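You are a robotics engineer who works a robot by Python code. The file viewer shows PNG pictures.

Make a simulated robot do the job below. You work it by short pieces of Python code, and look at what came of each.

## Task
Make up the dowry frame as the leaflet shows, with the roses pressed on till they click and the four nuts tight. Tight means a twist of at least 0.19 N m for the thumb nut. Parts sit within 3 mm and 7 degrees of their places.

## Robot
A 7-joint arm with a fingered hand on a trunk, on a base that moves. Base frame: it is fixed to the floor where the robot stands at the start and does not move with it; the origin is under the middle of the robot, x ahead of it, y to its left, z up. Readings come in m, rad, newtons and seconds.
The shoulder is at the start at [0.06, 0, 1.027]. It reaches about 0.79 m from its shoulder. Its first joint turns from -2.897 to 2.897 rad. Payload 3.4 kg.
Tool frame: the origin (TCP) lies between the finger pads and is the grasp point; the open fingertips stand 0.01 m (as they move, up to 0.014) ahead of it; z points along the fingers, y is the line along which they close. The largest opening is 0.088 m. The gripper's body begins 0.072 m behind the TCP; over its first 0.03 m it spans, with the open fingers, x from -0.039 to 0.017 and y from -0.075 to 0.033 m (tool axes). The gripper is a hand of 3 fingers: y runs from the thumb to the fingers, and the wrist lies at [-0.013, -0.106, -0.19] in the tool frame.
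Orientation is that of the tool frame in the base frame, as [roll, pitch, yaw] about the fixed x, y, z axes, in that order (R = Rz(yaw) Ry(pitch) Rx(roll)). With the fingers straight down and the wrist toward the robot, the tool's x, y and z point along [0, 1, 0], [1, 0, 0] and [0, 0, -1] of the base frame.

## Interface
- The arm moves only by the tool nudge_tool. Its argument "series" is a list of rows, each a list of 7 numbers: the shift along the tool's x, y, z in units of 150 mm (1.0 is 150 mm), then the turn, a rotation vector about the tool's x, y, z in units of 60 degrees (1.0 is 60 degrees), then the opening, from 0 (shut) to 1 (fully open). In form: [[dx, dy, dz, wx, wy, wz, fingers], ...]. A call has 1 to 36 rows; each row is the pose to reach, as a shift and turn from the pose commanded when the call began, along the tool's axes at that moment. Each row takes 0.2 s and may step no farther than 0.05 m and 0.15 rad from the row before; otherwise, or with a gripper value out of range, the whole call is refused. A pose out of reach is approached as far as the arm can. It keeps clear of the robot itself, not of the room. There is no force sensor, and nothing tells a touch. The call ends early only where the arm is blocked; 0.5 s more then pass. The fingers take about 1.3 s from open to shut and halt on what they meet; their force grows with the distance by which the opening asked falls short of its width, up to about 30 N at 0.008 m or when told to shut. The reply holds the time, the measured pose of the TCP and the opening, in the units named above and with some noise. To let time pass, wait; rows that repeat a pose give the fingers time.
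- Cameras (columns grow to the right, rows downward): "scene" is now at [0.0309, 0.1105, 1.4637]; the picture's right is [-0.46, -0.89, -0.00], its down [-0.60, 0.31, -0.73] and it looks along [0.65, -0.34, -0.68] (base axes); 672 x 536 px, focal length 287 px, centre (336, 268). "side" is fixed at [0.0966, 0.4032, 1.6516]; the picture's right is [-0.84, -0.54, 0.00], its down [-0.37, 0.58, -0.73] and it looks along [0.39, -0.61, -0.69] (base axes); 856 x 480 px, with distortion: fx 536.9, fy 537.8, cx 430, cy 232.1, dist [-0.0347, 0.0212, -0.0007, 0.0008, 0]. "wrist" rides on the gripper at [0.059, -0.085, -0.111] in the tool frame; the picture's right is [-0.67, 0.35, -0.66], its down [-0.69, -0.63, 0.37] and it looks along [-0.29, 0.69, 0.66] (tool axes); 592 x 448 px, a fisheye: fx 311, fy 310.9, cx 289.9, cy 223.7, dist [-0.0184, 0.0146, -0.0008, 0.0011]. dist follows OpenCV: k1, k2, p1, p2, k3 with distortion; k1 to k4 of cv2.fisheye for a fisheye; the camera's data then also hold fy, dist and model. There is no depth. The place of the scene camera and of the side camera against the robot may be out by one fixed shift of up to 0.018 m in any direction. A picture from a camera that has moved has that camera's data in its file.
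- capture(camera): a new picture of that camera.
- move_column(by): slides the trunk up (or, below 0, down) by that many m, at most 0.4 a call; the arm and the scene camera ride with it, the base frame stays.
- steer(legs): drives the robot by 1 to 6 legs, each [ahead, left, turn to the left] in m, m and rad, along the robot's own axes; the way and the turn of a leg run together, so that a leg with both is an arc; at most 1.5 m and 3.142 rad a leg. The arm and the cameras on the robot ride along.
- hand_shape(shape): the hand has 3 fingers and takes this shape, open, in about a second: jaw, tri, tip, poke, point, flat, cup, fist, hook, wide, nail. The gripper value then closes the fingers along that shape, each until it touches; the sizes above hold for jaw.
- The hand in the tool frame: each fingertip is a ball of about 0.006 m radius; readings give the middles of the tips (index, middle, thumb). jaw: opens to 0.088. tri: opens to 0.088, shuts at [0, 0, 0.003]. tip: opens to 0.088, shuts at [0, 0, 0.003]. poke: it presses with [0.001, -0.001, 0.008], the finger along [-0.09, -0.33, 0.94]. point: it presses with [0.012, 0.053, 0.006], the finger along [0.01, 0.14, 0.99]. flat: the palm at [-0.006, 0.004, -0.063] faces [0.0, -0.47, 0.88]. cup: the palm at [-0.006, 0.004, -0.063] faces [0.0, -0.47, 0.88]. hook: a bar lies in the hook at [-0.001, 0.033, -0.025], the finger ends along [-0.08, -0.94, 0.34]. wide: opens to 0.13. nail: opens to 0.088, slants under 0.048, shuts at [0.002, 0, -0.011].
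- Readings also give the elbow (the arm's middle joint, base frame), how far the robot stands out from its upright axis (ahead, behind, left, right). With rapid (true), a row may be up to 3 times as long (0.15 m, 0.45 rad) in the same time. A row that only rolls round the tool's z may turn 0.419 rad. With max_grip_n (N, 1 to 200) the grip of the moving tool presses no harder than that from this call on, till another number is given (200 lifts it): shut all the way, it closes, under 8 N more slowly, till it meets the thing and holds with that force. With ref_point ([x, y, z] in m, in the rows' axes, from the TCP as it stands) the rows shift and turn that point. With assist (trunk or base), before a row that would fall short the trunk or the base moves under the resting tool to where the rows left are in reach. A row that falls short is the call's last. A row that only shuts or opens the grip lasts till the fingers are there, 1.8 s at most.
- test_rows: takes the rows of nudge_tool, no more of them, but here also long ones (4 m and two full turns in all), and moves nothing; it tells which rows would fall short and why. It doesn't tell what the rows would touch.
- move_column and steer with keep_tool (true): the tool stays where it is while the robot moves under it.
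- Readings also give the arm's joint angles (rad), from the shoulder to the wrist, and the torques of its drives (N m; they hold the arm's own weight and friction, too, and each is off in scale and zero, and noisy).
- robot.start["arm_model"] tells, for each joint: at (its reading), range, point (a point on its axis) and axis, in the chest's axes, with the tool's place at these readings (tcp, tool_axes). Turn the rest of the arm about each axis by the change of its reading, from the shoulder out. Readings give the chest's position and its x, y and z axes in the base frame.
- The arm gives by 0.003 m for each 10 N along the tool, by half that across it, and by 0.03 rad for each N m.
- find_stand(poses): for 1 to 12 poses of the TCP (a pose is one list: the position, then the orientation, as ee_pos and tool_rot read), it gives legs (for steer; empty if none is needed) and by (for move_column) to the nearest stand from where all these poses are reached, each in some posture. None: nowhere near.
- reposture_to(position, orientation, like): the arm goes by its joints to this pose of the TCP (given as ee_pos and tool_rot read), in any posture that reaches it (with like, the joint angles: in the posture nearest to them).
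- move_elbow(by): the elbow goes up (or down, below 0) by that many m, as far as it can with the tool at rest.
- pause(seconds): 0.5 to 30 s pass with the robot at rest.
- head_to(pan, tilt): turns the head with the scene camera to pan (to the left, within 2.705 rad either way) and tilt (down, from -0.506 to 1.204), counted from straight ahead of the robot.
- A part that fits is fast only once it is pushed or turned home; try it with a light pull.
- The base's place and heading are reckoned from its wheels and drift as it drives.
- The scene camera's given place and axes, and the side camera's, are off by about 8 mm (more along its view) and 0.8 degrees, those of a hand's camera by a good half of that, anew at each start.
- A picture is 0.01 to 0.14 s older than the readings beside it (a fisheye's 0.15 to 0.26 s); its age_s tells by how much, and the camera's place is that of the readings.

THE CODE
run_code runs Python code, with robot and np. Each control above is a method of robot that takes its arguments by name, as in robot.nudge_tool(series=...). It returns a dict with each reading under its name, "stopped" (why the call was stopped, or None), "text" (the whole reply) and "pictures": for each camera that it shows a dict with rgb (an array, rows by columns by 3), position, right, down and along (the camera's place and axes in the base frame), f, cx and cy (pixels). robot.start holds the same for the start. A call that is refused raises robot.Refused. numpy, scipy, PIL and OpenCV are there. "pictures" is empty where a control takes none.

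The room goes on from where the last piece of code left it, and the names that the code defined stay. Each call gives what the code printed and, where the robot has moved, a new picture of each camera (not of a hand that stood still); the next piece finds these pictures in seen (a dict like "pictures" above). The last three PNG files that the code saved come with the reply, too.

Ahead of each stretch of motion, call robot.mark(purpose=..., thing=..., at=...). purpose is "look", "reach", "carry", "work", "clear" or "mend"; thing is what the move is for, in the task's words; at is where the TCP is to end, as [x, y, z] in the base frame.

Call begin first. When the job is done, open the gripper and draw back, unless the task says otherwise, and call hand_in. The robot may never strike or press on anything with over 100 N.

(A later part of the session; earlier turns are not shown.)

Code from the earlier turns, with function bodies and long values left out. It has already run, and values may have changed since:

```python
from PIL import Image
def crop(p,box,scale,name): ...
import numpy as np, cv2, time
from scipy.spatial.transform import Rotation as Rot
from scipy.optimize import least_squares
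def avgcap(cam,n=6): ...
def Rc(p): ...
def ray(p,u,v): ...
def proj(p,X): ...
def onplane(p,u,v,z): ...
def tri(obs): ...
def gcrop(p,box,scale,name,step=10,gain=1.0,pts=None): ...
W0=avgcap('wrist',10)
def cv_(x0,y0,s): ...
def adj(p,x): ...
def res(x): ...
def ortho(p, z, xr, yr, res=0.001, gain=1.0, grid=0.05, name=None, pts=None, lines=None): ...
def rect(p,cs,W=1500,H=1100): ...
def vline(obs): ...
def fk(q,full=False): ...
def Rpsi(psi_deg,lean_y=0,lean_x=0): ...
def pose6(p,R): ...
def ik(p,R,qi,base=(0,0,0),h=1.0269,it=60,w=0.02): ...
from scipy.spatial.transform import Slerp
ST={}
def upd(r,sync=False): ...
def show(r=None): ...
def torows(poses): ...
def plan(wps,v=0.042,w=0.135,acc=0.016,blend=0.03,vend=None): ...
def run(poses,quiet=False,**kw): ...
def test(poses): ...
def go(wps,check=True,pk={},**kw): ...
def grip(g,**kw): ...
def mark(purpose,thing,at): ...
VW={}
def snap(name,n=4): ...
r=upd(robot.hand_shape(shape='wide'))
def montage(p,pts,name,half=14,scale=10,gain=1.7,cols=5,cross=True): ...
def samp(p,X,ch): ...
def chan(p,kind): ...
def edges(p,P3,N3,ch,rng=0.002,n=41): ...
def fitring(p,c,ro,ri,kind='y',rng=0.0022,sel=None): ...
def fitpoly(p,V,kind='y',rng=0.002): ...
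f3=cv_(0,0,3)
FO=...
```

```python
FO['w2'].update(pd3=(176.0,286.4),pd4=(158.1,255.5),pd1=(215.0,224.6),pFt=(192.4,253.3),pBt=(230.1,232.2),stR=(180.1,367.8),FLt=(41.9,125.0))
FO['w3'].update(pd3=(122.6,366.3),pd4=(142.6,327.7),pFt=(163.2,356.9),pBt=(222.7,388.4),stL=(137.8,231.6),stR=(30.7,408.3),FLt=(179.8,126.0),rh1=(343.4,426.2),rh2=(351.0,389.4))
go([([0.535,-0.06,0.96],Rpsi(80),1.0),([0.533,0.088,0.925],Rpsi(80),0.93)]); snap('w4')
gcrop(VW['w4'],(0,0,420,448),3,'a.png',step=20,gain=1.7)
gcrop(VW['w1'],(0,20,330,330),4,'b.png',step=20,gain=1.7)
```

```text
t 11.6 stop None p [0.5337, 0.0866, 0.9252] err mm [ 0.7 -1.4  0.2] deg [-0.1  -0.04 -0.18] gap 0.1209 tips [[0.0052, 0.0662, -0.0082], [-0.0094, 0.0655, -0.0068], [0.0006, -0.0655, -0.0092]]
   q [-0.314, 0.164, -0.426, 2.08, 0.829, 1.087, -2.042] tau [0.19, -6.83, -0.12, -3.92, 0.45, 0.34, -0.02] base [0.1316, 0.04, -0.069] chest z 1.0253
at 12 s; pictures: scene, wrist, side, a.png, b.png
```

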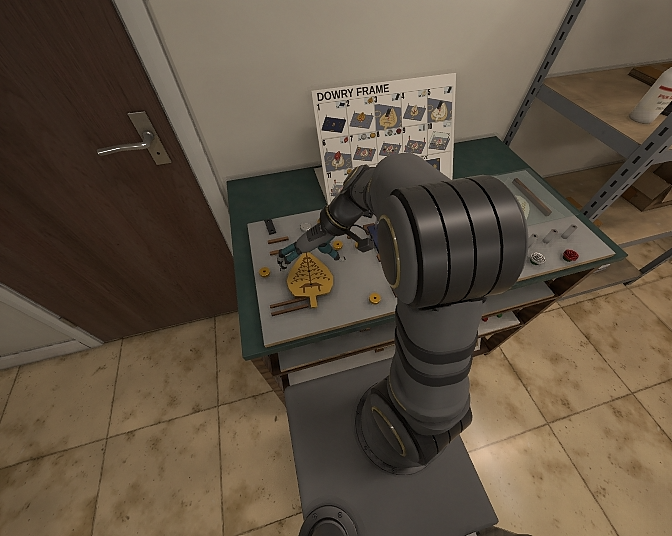

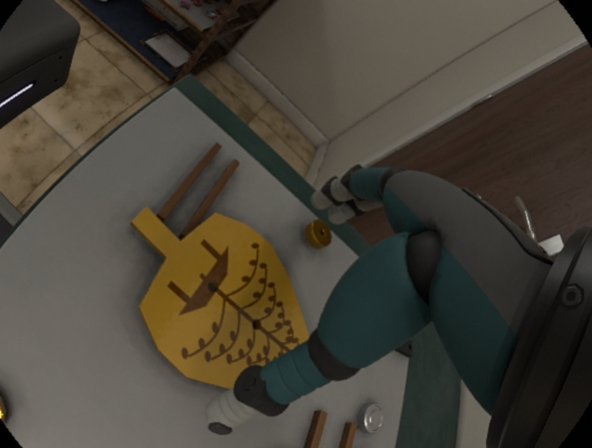

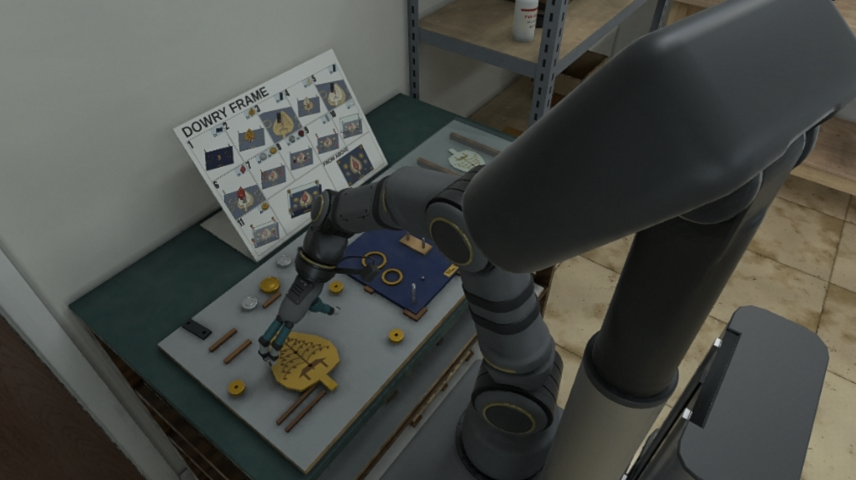

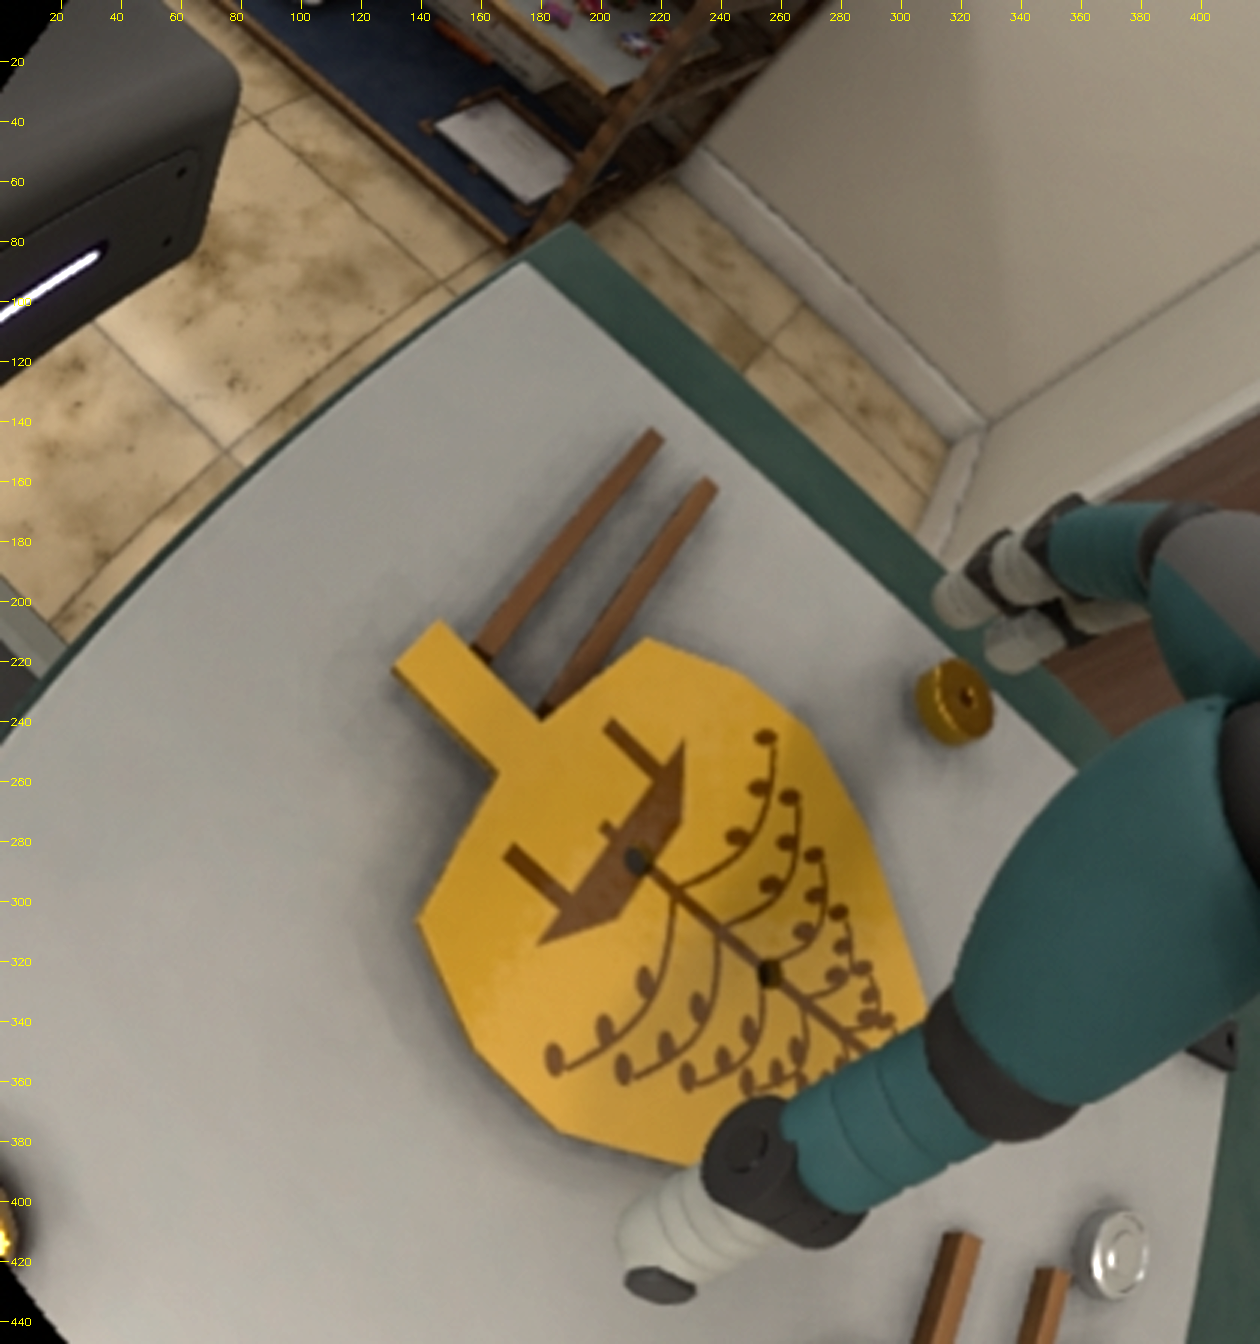

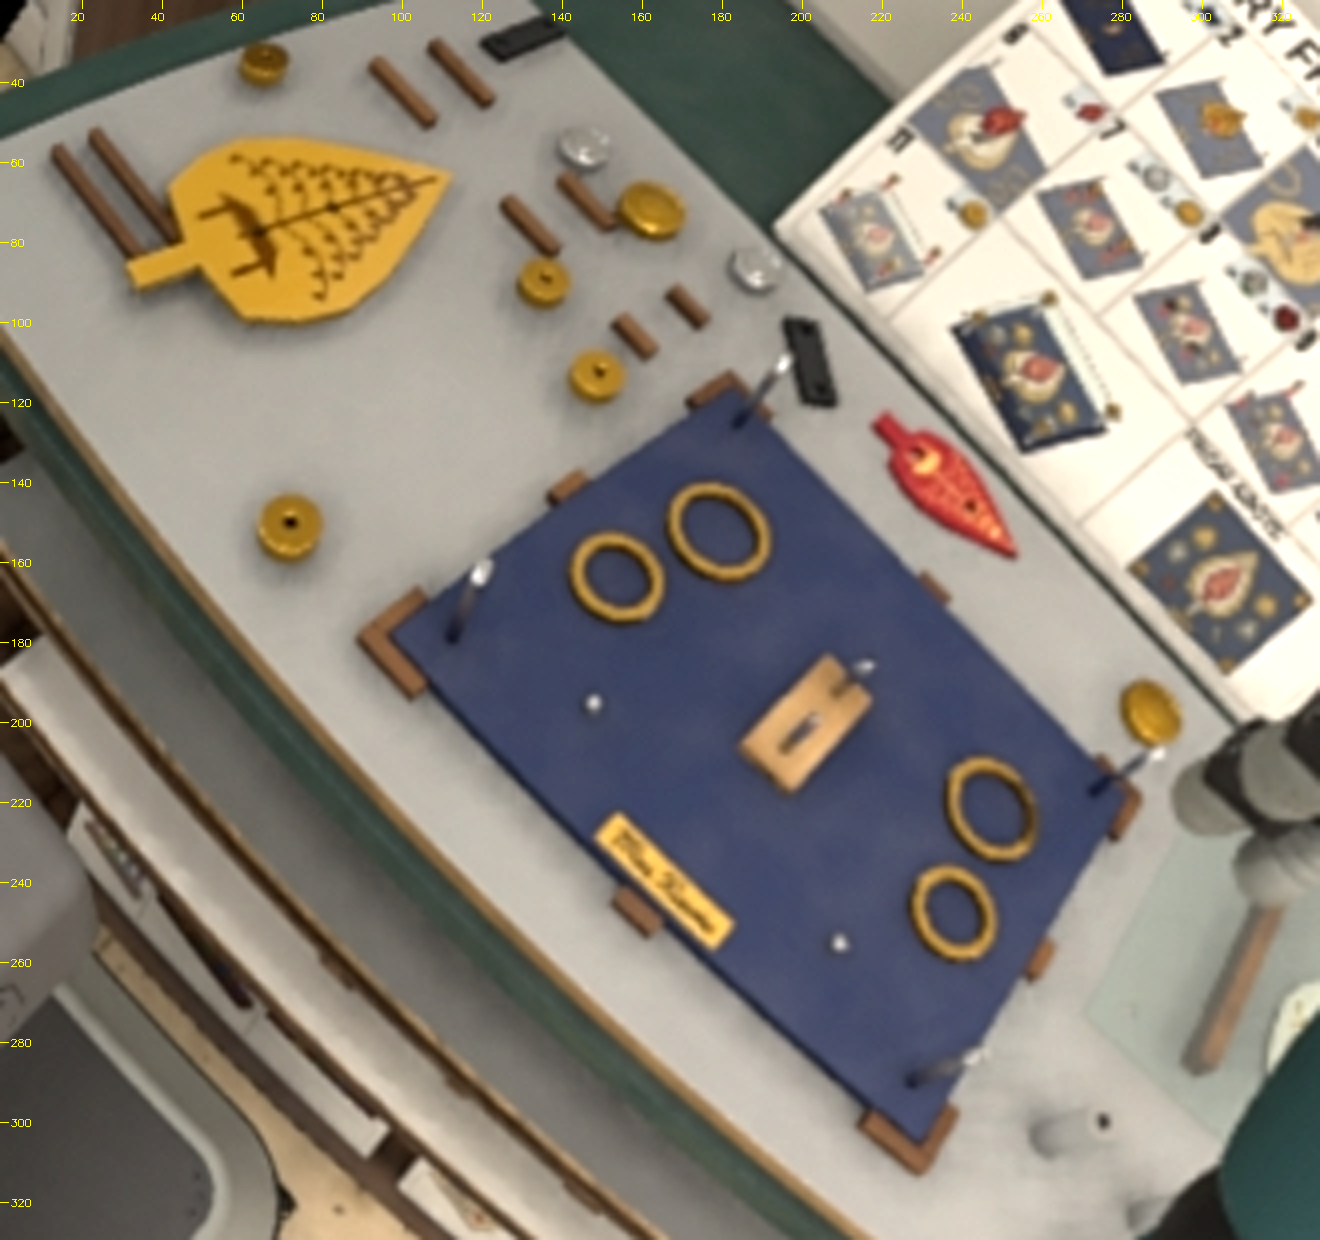

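```python
FO['w4']=dict(gsL=f3(440,619),gsR=f3(392,668),gnL=f3(541,721),gnR=f3(499,772),gv1L=f3(646,637),gv1R=f3(418,917),gh2=f3(638,860),gh1=f3(770,974),N1=f3(967,697),mFL=f3(524,261),grL=f3(685,738),grR=f3(537,945))
FO['w3'].update(gsL=f3(770,199),gsR=f3(751,205),gnR=f3(797,255),gnL=f3(811,243),gv1R=f3(766,297),grL=f3(869,280),grR=f3(817,320),N1=f3(996,317),mFL=f3(757,92))
g4=cv_(0,20,4)
FO['w1']={k:g4(*v) for k,v in dict(N1=(265,57),N2=(546,279),N3=(600,372),N4=(290,522),gtip=(453,175),gh1=(332,207),gh2=(259,231),gsL=(127,262),gsR=(133,288),rtip=(1017,555),rh1=(970,505),rh2=(917,453),np1=(618,812),np2=(735,921),np3=(715,949),np4=(594,838),pd1=(828,654),pd2=(872,705),pd3=(791,792),pd4=(741,743),stL=(594,703),stR=(840,943),rLs=(617,577),rLb=(719,531),rRb=(992,809),rRs=(954,913),FLt=(484,566),BLt=(789,357),pBt=(868,665),S1=(1104,1121)).items()}
p=VW['w1'];o=FO['w1']
V=fitpoly(p,[onplane(p,*o['np'+str(i)],0.8695) for i in(1,2,3,4)],'R',0.003)
for i in range(4): o['np'+str(i+1)]=tuple(proj(p,V[i]))
for k in('rLs','rLb','rRb','rRs'):
    c,ro,ri,e=fitring(p,onplane(p,*o[k],0.873),*( (0.0205,0.0155) if k[-1]=='s' else (0.0245,0.0195)),kind='R',rng=0.003); o[k]=tuple(proj(p,c))
MP=np.array([0.0596,-0.085,-0.1104]); MR=Rot.from_rotvec([-0.7254,0.8187,2.2831]).as_matrix()  # nominal mount (tool<-cam)
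def toolof(p):
    R=Rc(p).T@MR.T; U,_,Vt=np.linalg.svd(R); R=U@Vt
    return p['position']-R@MP,R
def camfrom(p,tp,tR,he):
    q=dict(p); Rm=tR@Rot.from_rotvec(he[3:6]).as_matrix()@MR
    q['position']=tp+tR@(MP+he[:3]); q['right'],q['down'],q['along']=Rm[:,0],Rm[:,1],Rm[:,2]; q['tp']=tp; q['tR']=tR
    return q
def BA(views,extra=None,he0=None,sp=0.0004,sr=0.0012,hs=(0.004,0.008),prn=True,src='avg'):
    names=sorted({k for v in views for k in FO[v]}); names=[k for k in names if sum(k in FO[v] for v in views)>=2]; I={k:i for i,k in enumerate(names)}
    tl={}
    for v in views:
        a,b=toolof(VW[v]); e,R=VW[v]['ee']
        tl[v]=(a,b) if src=='cam' else (e,R) if src=='ee' else ((a+e)/2,Rot.from_matrix([b,R]).mean().as_matrix())
    X0=np.array([tri([(VW[v],FO[v][k]) for v in views if k in FO[v]])[0] for k in names]); nv=len(views)
    def cams_(x): return {v:camfrom(VW[v],tl[v][0]+x[6+6*i:9+6*i],Rot.from_rotvec(x[9+6*i:12+6*i]).as_matrix()@tl[v][1],x[:6]) for i,v in enumerate(views)}
    def res(x):
        X=x[6+6*nv:].reshape(-1,3); cs=cams_(x); r=[]
        for i,v in enumerate(views):
            ks=[k for k in FO[v] if k in I]; r.append(((proj(cs[v],X[[I[k] for k in ks]])-np.array([FO[v][k] for k in ks]))/0.3).ravel())
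            r+= [x[6+6*i:9+6*i]/sp,x[9+6*i:12+6*i]/sr]
        h=x[:6]-(0 if he0 is None else he0); r+=[h[:3]/hs[0],h[3:]/hs[1]]
        if extra: r.append(extra({k:X[I[k]] for k in names},x[:6]))
        return np.concatenate(r)
    s=least_squares(res,np.r_[np.zeros(6) if he0 is None else he0,np.zeros(6*nv),X0.ravel()],loss='soft_l1',x_scale=1e-3)
    X=s.x[6+6*nv:].reshape(-1,3); cov=np.linalg.pinv(s.jac.T@s.jac)
    if prn:
        print('he',np.round(s.x[:6]*1e3,2),'sd',np.round(np.sqrt(np.diag(cov)[:6])*1e3,2),'rms',np.sqrt(np.mean(s.fun**2)).round(2))
        for i,v in enumerate(views): print(v,np.round(s.x[6+6*i:12+6*i]*1e3,2))
    return s.x[:6],{k:X[I[k]] for k in names},cams_(s.x)
def flat(X,he):
    r=[]
    for g in(['np1','np2','np3','np4'],['pd1','pd2','pd3','pd4'],['rLs','rLb','rRb'],['N1','N2','N3','N4'],['stL','stR'],['pFt','pBt']):
        z=np.array([X[k][2] for k in g if k in X]); 
        if len(z)>1: r+=list((z-z.mean())/0.0003)
    return np.array(r)
for src in('cam','ee','avg'):
    HE,XP,CM=BA(['w1','w2','w3','w4'],flat,src=src)
for k,x in XP.items(): print(k,np.round(x,4),end='; ')
def tipsover(p,he,tips,name,box=(180,160,380,448),scale=4):
    c=camfrom(p,np.zeros(3),np.eye(3),he); pts=[]
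    for t in tips:
        d=np.array(t)-c['position']; d/=np.linalg.norm(d); a=np.cross(d,[0,0,1.]); a/=np.linalg.norm(a); b=np.cross(d,a)
        pts+=[proj(c,np.array(t)+0.006*(a*np.cos(w)+b*np.sin(w))) for w in np.linspace(0,6.28,24)]
    gcrop(p,box,scale,name,step=20,gain=1.8,pts=pts)
tipsover(VW['w4'],HE,ST['r']['fingertips'],'a.png'); tipsover(VW['w0'],HE,robot.start['fingertips'],'b.png')
```

```text
he [ -2.2    6.58   0.31  -0.35  -0.64 -15.89] sd [0.76 0.85 4.02 1.68 1.71 3.4 ] rms 1.01
w1 [ 0.01 -0.4   0.55 -0.12 -0.42 -0.16]
w2 [-0.06  0.5  -0.93  0.04  0.22  4.04]
w3 [-0.23  0.2   0.67  0.17 -0.17 -8.88]
w4 [ 0.32 -0.24 -0.45 -0.41  0.21  0.37]
he [ -2.74   6.48   0.06   0.2   -1.22 -14.08] sd [0.65 0.72 4.   1.61 1.6  2.78] rms 1.04
w1 [ 0.07 -0.11  0.28 -0.08 -0.37 -0.03]
w2 [-0.09  0.09 -1.68 -0.01  0.29  2.22]
w3 [-0.11  0.13  1.43  0.19 -0.23 -9.82]
w4 [ 0.14 -0.11 -0.27 -0.31  0.23  0.33]
he [ -2.45   6.49   0.18  -0.09  -0.95 -14.85] sd [0.69 0.76 4.   1.64 1.65 3.04] rms 1.02
w1 [ 0.03 -0.25  0.4  -0.12 -0.39 -0.11]
w2 [-0.07  0.26 -1.33  0.03  0.26  3.15]
w3 [-0.18  0.17  1.02  0.19 -0.19 -9.3 ]
w4 [ 0.23 -0.18 -0.37 -0.37  0.22  0.35]
BLt [ 0.6345 -0.1187  0.9198]; FLt [ 0.4536 -0.107   0.9187]; N1 [0.5951 0.1954 0.8707]; N2 [ 0.6182 -0.0032  0.8707]; N3 [ 0.5988 -0.0585  0.8706]; N4 [ 0.439  -0.0297  0.8705]; gh1 [0.5637 0.0922 0.8655]; gh2 [0.5242 0.0983 0.8678]; gnL [0.4918 0.1106 0.8714]; gnR [0.4897 0.0968 0.8697]; grL [0.5235 0.1312 0.866 ]; grR [0.5124 0.0716 0.8668]; gsL [0.4635 0.1155 0.872 ]; gsR [0.4609 0.1015 0.8702]; gtip [0.6309 0.0777 0.8645]; gv1R [0.49   0.065  0.8631]; mFL [0.4164 0.2366 0.8543]; np1 [ 0.4475 -0.1983  0.8667]; np2 [ 0.4436 -0.2585  0.8667]; np3 [ 0.4295 -0.2578  0.8664]; np4 [ 0.4332 -0.1974  0.8666]; pBt [ 0.5575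 -0.2352  0.8993]; pFt [ 0.5169 -0.2326  0.8993]; pd1 [ 0.5702 -0.2217  0.8708]; pd2 [ 0.5686 -0.2502  0.8707]; pd3 [ 0.5039 -0.2461  0.8707]; pd4 [ 0.5056 -0.218   0.8708]; rLb [ 0.5796 -0.1505  0.8714]; rLs [ 0.5245 -0.1351  0.8714]; rRb [ 0.5688 -0.3221  0.8714]; rh1 [ 0.725  -0.2287  0.8558]; rh2 [ 0.7199 -0.1891  0.8609]; rtip [ 0.7215 -0.2645  0.8567]; stL [ 0.4726 -0.1637  0.8726]; stR [ 0.4643 -0.296   0.8725];
at 12 s; pictures: a.png, b.png
```

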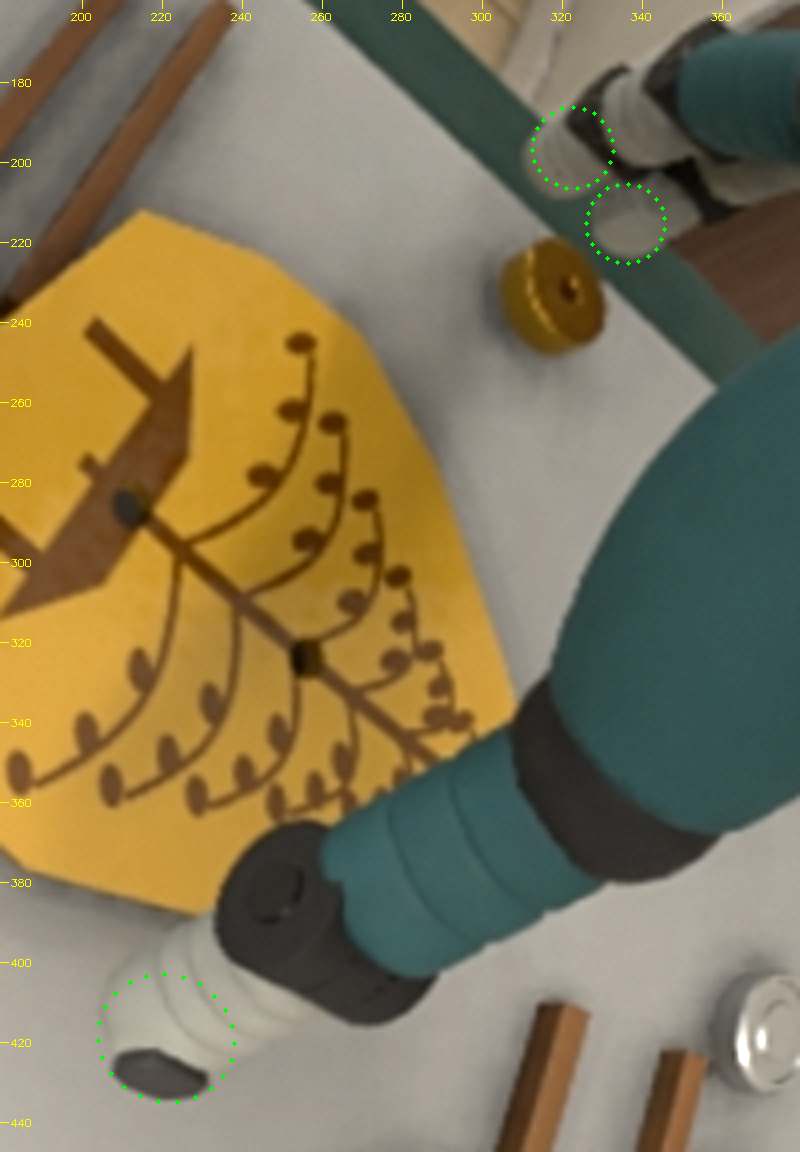

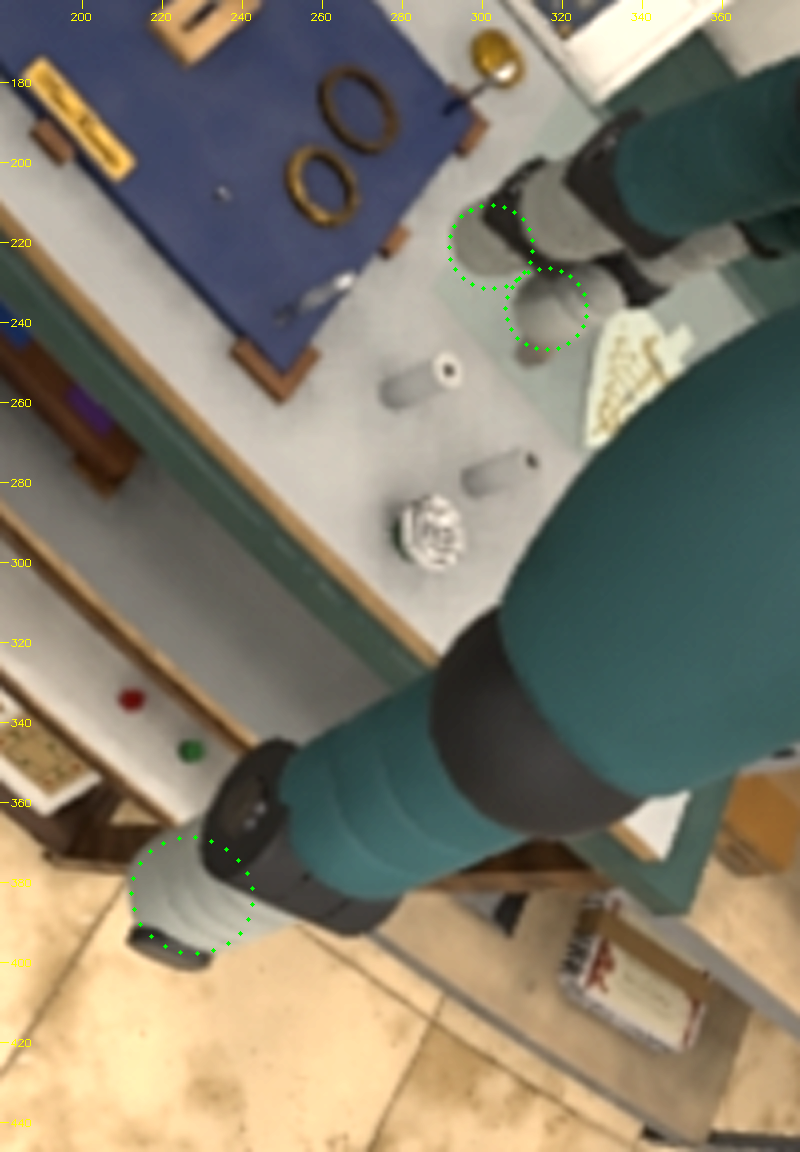

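```python
for v in CM:
    print(v,{k:tuple(np.round(proj(CM[v],XP[k])-FO[v][k],1)) for k in FO[v] if k in XP and np.abs(proj(CM[v],XP[k])-FO[v][k]).max()>0.5})
p=avgcap('wrist',4); print(cv2.phaseCorrelate(p['f32'].mean(-1)[100:380,100:300].astype(np.float64),VW['w4']['f32'].mean(-1)[100:380,100:300].astype(np.float64)), p['position']-VW['w4']['position'],p['right']-VW['w4']['right'])
HE2,XP2,CM2=BA(['w1','w2','w3','w4'],flat,sr=0.01,sp=0.001)
for v in CM2:
    print(v,{k:tuple(np.round(proj(CM2[v],XP2[k])-FO[v][k],1)) for k in FO[v] if k in XP2 and np.abs(proj(CM2[v],XP2[k])-FO[v][k]).max()>0.5})
for k,x in XP2.items(): print(k,np.round(x,4),end='; ')
r=ST['r']; pf,Rf=fk(ST['q']); A=np.array(r['chest axes']).T; print('\nfk',A@pf+r['chest position'],ST['p'],np.round(Rot.from_matrix(A@Rf@ST['R'].T).as_rotvec()*1e3,1))
```

```text
w1 {'gsR': (np.float64(1.5), np.float64(-0.1)), 'pd2': (np.float64(0.3), np.float64(-1.1)), 'BLt': (np.float64(-0.7), np.float64(0.2)), 'pBt': (np.float64(0.1), np.float64(-0.8))}
w2 {'FLt': (np.float64(-0.6), np.float64(0.4))}
w3 {'FLt': (np.float64(0.6), np.float64(0.0)), 'gtip': (np.float64(0.7), np.float64(0.0)), 'gsL': (np.float64(-0.4), np.float64(-0.6)), 'gsR': (np.float64(0.0), np.float64(0.6)), 'gv1R': (np.float64(-0.7), np.float64(-0.2)), 'grR': (np.float64(-0.6), np.float64(-0.2)), 'N1': (np.float64(0.8), np.float64(0.3))}
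w4 {}
((-0.0009571402418941943, -0.003285915209232826), 0.9978583932262715) [0. 0. 0.] [0. 0. 0.]
he [ -1.78   7.    -0.02   1.45  -0.71 -11.21] sd [1.47 1.65 4.   4.94 4.95 7.94] rms 0.79
w1 [ 0.33 -0.33  0.67 -2.03 -0.62  4.3 ]
w2 [-0.38  0.12 -1.26 -0.54 -0.9   7.34]
w3 [-0.63  0.37  1.32  0.03 -1.6  -6.54]
w4 [ 0.71 -0.15 -0.7  -6.66  6.3   6.23]
w1 {'gsR': (np.float64(1.5), np.float64(-0.2)), 'pd2': (np.float64(0.3), np.float64(-1.1)), 'BLt': (np.float64(-0.8), np.float64(0.2)), 'pBt': (np.float64(0.1), np.float64(-0.7))}
w2 {'FLt': (np.float64(-0.6), np.float64(0.3)), 'gh1': (np.float64(0.5), np.float64(-0.1))}
w3 {'FLt': (np.float64(0.7), np.float64(0.0)), 'gtip': (np.float64(0.6), np.float64(0.0)), 'gsR': (np.float64(-0.0), np.float64(0.8)), 'gnL': (np.float64(0.5), np.float64(0.2))}
w4 {}
BLt [ 0.6338 -0.1185  0.92  ]; FLt [ 0.453  -0.1073  0.9196]; N1 [0.5934 0.1937 0.8711]; N2 [ 0.6173 -0.0034  0.8711]; N3 [ 0.598  -0.0586  0.871 ]; N4 [ 0.4384 -0.0299  0.8709]; gh1 [0.563  0.0917 0.8659]; gh2 [0.5239 0.0981 0.8675]; gnL [0.4913 0.11   0.8718]; gnR [0.4893 0.0963 0.87  ]; grL [0.5228 0.1304 0.8663]; grR [0.512  0.0711 0.8674]; gsL [0.4632 0.1152 0.8719]; gsR [0.4606 0.1012 0.8701]; gtip [0.63   0.0773 0.8647]; gv1R [0.4897 0.0646 0.8637]; mFL [0.4162 0.2343 0.8551]; np1 [ 0.4468 -0.1983  0.8682]; np2 [ 0.4429 -0.2581  0.8683]; np3 [ 0.4289 -0.2575  0.868 ]; np4 [ 0.4326 -0.1975  0.8682]; pBt [ 0.5562 -0.235   0.9006]; pFt [ 0.5158 -0.2324  0.9006]; pd1 [ 0.5689 -0.2216  0.8722]; pd2 [ 0.5672 -0.25    0.8721]; pd3 [ 0.5029 -0.2459  0.8721]; pd4 [ 0.5046 -0.2179  0.8722]; rLb [ 0.5785 -0.1506  0.8723]; rLs [ 0.5236 -0.1352  0.8724]; rRb [ 0.5679 -0.3216  0.8724]; rh1 [ 0.7257 -0.2284  0.8551]; rh2 [ 0.7194 -0.1889  0.8611]; rtip [ 0.7213 -0.2642  0.8566]; stL [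 0.4718 -0.1639  0.874 ]; stR [ 0.4636 -0.2955  0.874 ]; 
fk [0.53430927 0.0857604  0.92440796] [0.5337 0.0866 0.9252] [-1.4 -1.5  0.1]
at 12 s; pictures: none, as the robot has not moved
```

```python
HE=np.array([-2.2,6.6,0.2,0.3,-0.8,-13.5])*1e-3
def cal(p):
    a,b=toolof(p); e,R=p['ee']; return camfrom(p,(a+e)/2,Rot.from_matrix([b,R]).mean().as_matrix(),HE)
def planehit(p,uv,P0,n):
    d=ray(p,*uv); return p['position']+d*((P0-p['position'])@n)/(d@n)
c=cal(VW['w4'])
G=np.array([XP[k] for k in('gtip','gh1','gh2','gnL','gnR','gsL','gsR')]); ax=(XP['gtip']-XP['gh2']); ax[2]=0; ax/=np.linalg.norm(ax)
s=(G-XP['gh2'])@ax; k=np.polyfit(s,G[:,2],1); print(k)
n=np.array([0,0,1.])-k[0]*ax; n/=np.linalg.norm(n); P0=XP['gh2'].copy(); P0[2]=k[1]
V={nm:planehit(c,f3(*uv),P0,n) for nm,uv in dict(gh2=(638,860),gh1=(770,974),gsL=(440,619),gsR=(394,667),gnL=(541,721),gnR=(499,772),gv1L=(646,637),gv1R=(418,917),gv2L=(735,668),gv2R=(473,1046),gv3L=(805,724),gv3R=(558,1131),gv4L=(868,833),grL=(685,738),grR=(537,945)).items()}
u=V['gh1']-(V['gsL']+V['gsR'])/2; u/=np.linalg.norm(u); v=np.cross(n,u); print('heading',np.degrees(np.arctan2(u[1],u[0])))
for k_,x in V.items(): print(k_,np.round(x,4),np.round([(x-V['gh2'])@u*1e3,(x-V['gh2'])@v*1e3],1))
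GV=V;Gu=u;Gv=v
```

```text
[-0.04346764  0.86846836]
heading -9.646391647622027
gh2 [0.5236 0.0984 0.8685] [0. 0.]
gh1 [0.563  0.092  0.8668] [39.9  0.3]
gsL [0.4631 0.1165 0.8712] [-62.8   7.7]
gsR [0.4609 0.1018 0.8712] [-62.5  -7.2]
gnL [0.4918 0.1119 0.87  ] [-33.7   7.9]
gnR [0.4893 0.0971 0.8699] [-33.6  -7. ]
gv1L [0.5032 0.1451 0.8697] [-28.   42.6]
gv1R [0.4885 0.0637 0.8697] [-28.8 -40.2]
gv2L [0.5263 0.1542 0.8688] [-6.7 55.5]
gv2R [0.5079 0.0478 0.8687] [ -7.  -52.5]
gv3L [0.5497 0.1542 0.8678] [16.4 59.3]
gv3R [0.5295 0.0405 0.8678] [ 15.5 -56.1]
gv4L [0.5777 0.1389 0.8665] [46.6 49. ]
grL [0.5222 0.1297 0.8688] [-6.7 30.6]
grR [0.5114 0.0713 0.8688] [ -7.5 -28.8]
at 12 s; pictures: none, as the robot has not moved
```

```python
def corr(view):
    """offset of the commanded pose from the pose the pictures were measured in"""
    c=cal(view); return ST['pc']-c['tp'], ST['Rc']@c['tR'].T
dp,dR=corr(VW['w4']); print(dp)
tg=GV['gh2']+0.015*Gu+0.0006*Gv; tg[2]=0.8605; Rg=dR@Rpsi(80.35)
mark('reach','gold leaf',tg)
go([(tg+dp+[0,0,0.03],Rg,1.0),(tg+dp,Rg,1.0,0.012)]); snap('w5')
grip(0.5,max_grip_n=12); snap('w6')
gcrop(VW['w5'],(100,100,400,448),3,'a.png',step=20,gain=1.7)
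gcrop(VW['w6'],(100,100,400,448),3,'b.png',step=20,gain=1.7)
```

```text
[-0.0003069   0.0007599  -0.00052871]
t 13.1 stop None p [0.5398, 0.0987, 0.8611] err mm [1.6 1.4 1.1] deg [-0.21  0.26 -0.05] gap 0.1299 tips [[0.0042, 0.07, -0.0118], [-0.0092, 0.0711, -0.011], [0.0004, -0.0712, -0.0128]]
   q [-0.356, 0.361, -0.45, 2.096, 1.012, 1.007, -2.238] tau [0.23, -7.28, -0.43, -3.22, 0.38, 0.25, -0.01] base [0.1316, 0.04, -0.069] chest z 1.0262
t 14.4 stop None p [0.5395, 0.0988, 0.8635] err mm [1.3 1.5 3.5] deg [ 0.51 -0.03 -0.17] gap 0.1055 tips [[0.0051, 0.0546, -0.0005], [-0.0092, 0.0466, 0.0019], [-0.0005, -0.0687, -0.0111]]
   q [-0.353, 0.358, -0.449, 2.096, 1.021, 1.016, -2.246] tau [1.02, -5.2, -1.24, -2.38, -0.45, -0.47, -0.04] base [0.1316, 0.0401, -0.069] chest z 1.0262
at 16 s; pictures: scene, wrist, side, a.png, b.png
```

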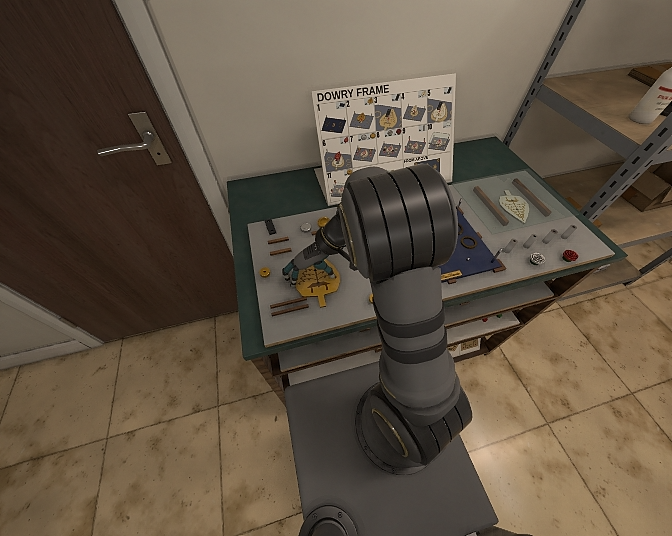

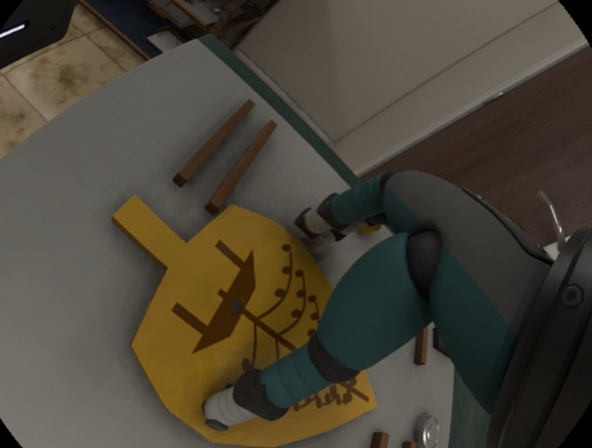

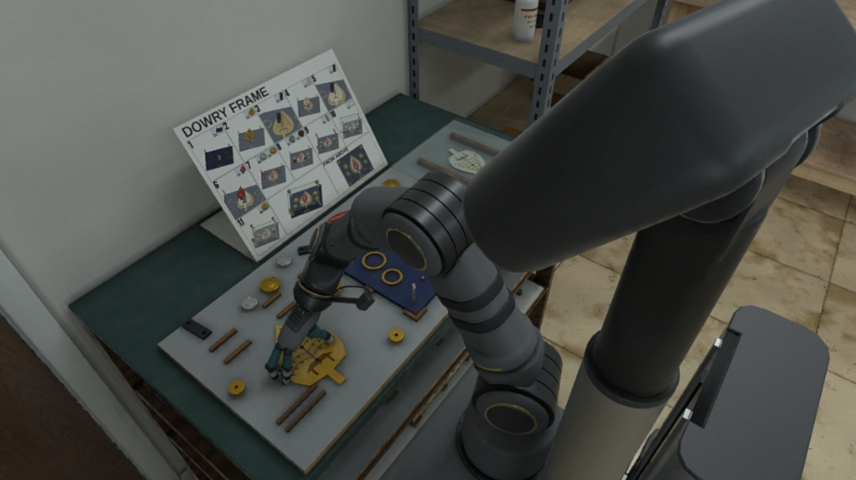

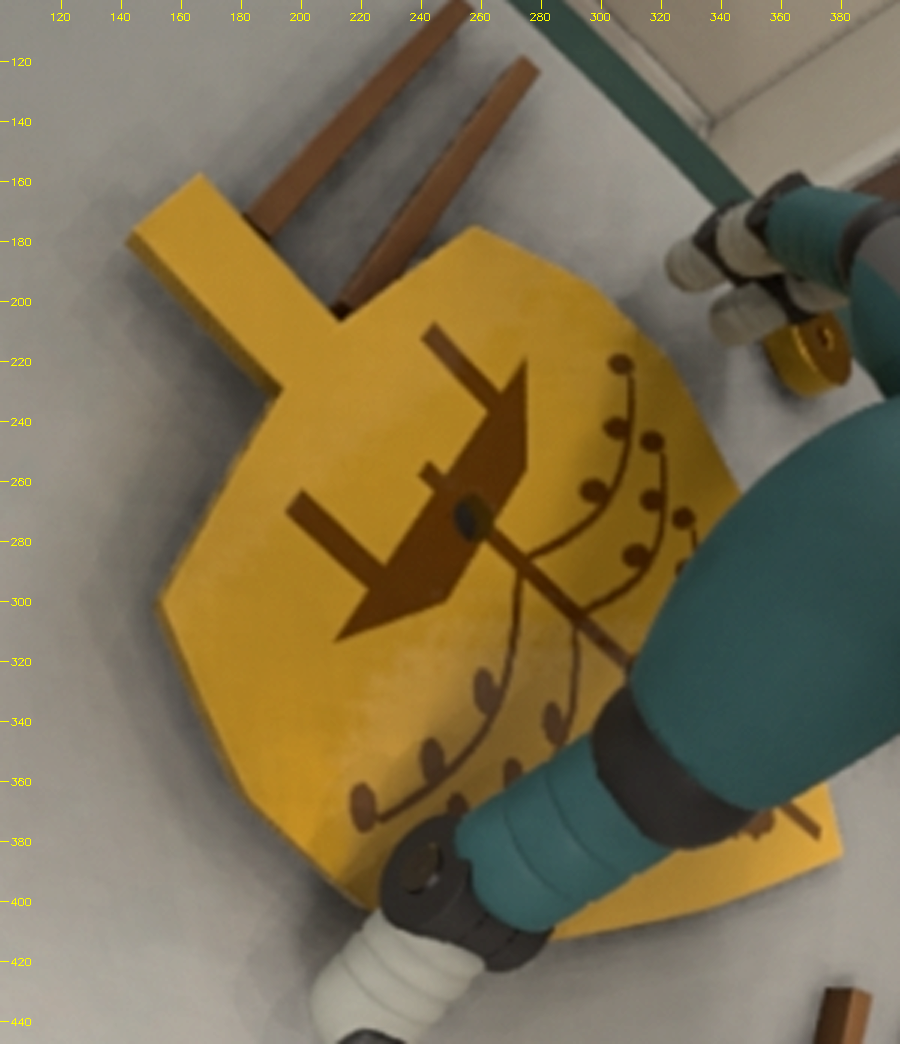

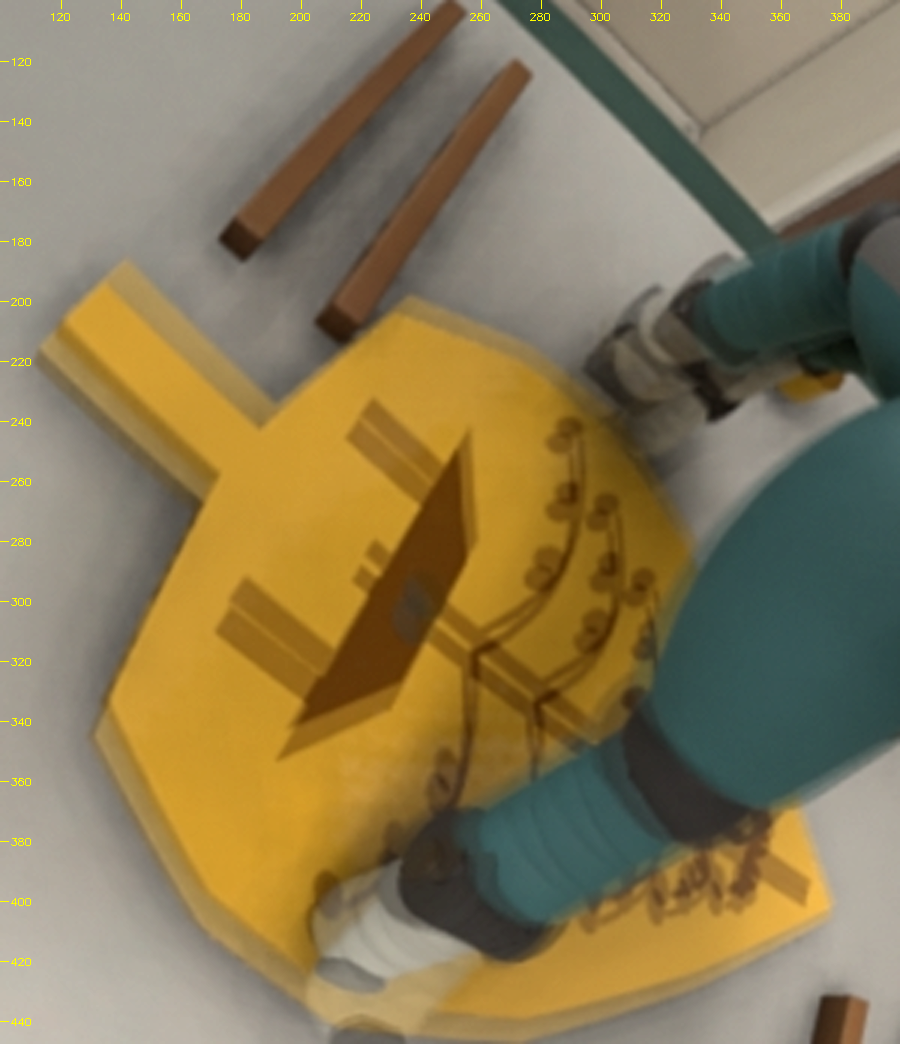

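```python
r=upd(robot.pause(seconds=0.5)); show()
snap('w6')
c=cal(VW['w6']); print('tool',c['tp'])
print('tips world',np.round(np.array(r['fingertips'])@c['tR'].T+c['tp'],4))
gcrop(VW['w6'],(80,20,460,448),3,'a.png',step=20,gain=1.7)
gcrop(VW['w5'],(80,20,460,448),3,'b.png',step=20,gain=1.7)
```

```text
t 16.2 stop None p [0.5399, 0.0988, 0.8645] err mm [1.7 1.5 4.5] deg [ 0.31  0.18 -0.11] gap 0.088 tips [[0.0058, 0.0366, 0.0053], [-0.0095, 0.0351, 0.0031], [0.001, -0.053, -0.0009]]
   q [-0.358, 0.354, -0.45, 2.094, 1.012, 1.014, -2.232] tau [0.4, -4.3, -1.59, -1.42, -0.85, -0.82, -0.1] base [0.1316, 0.0401, -0.069] chest z 1.027
tool [0.53983202 0.09984247 0.86429931]
tips world [[0.5402 0.1369 0.8593]
 [0.5551 0.1329 0.8614]
 [0.53   0.0477 0.8648]]
at 16 s; pictures: scene, wrist, side, a.png, b.png
```

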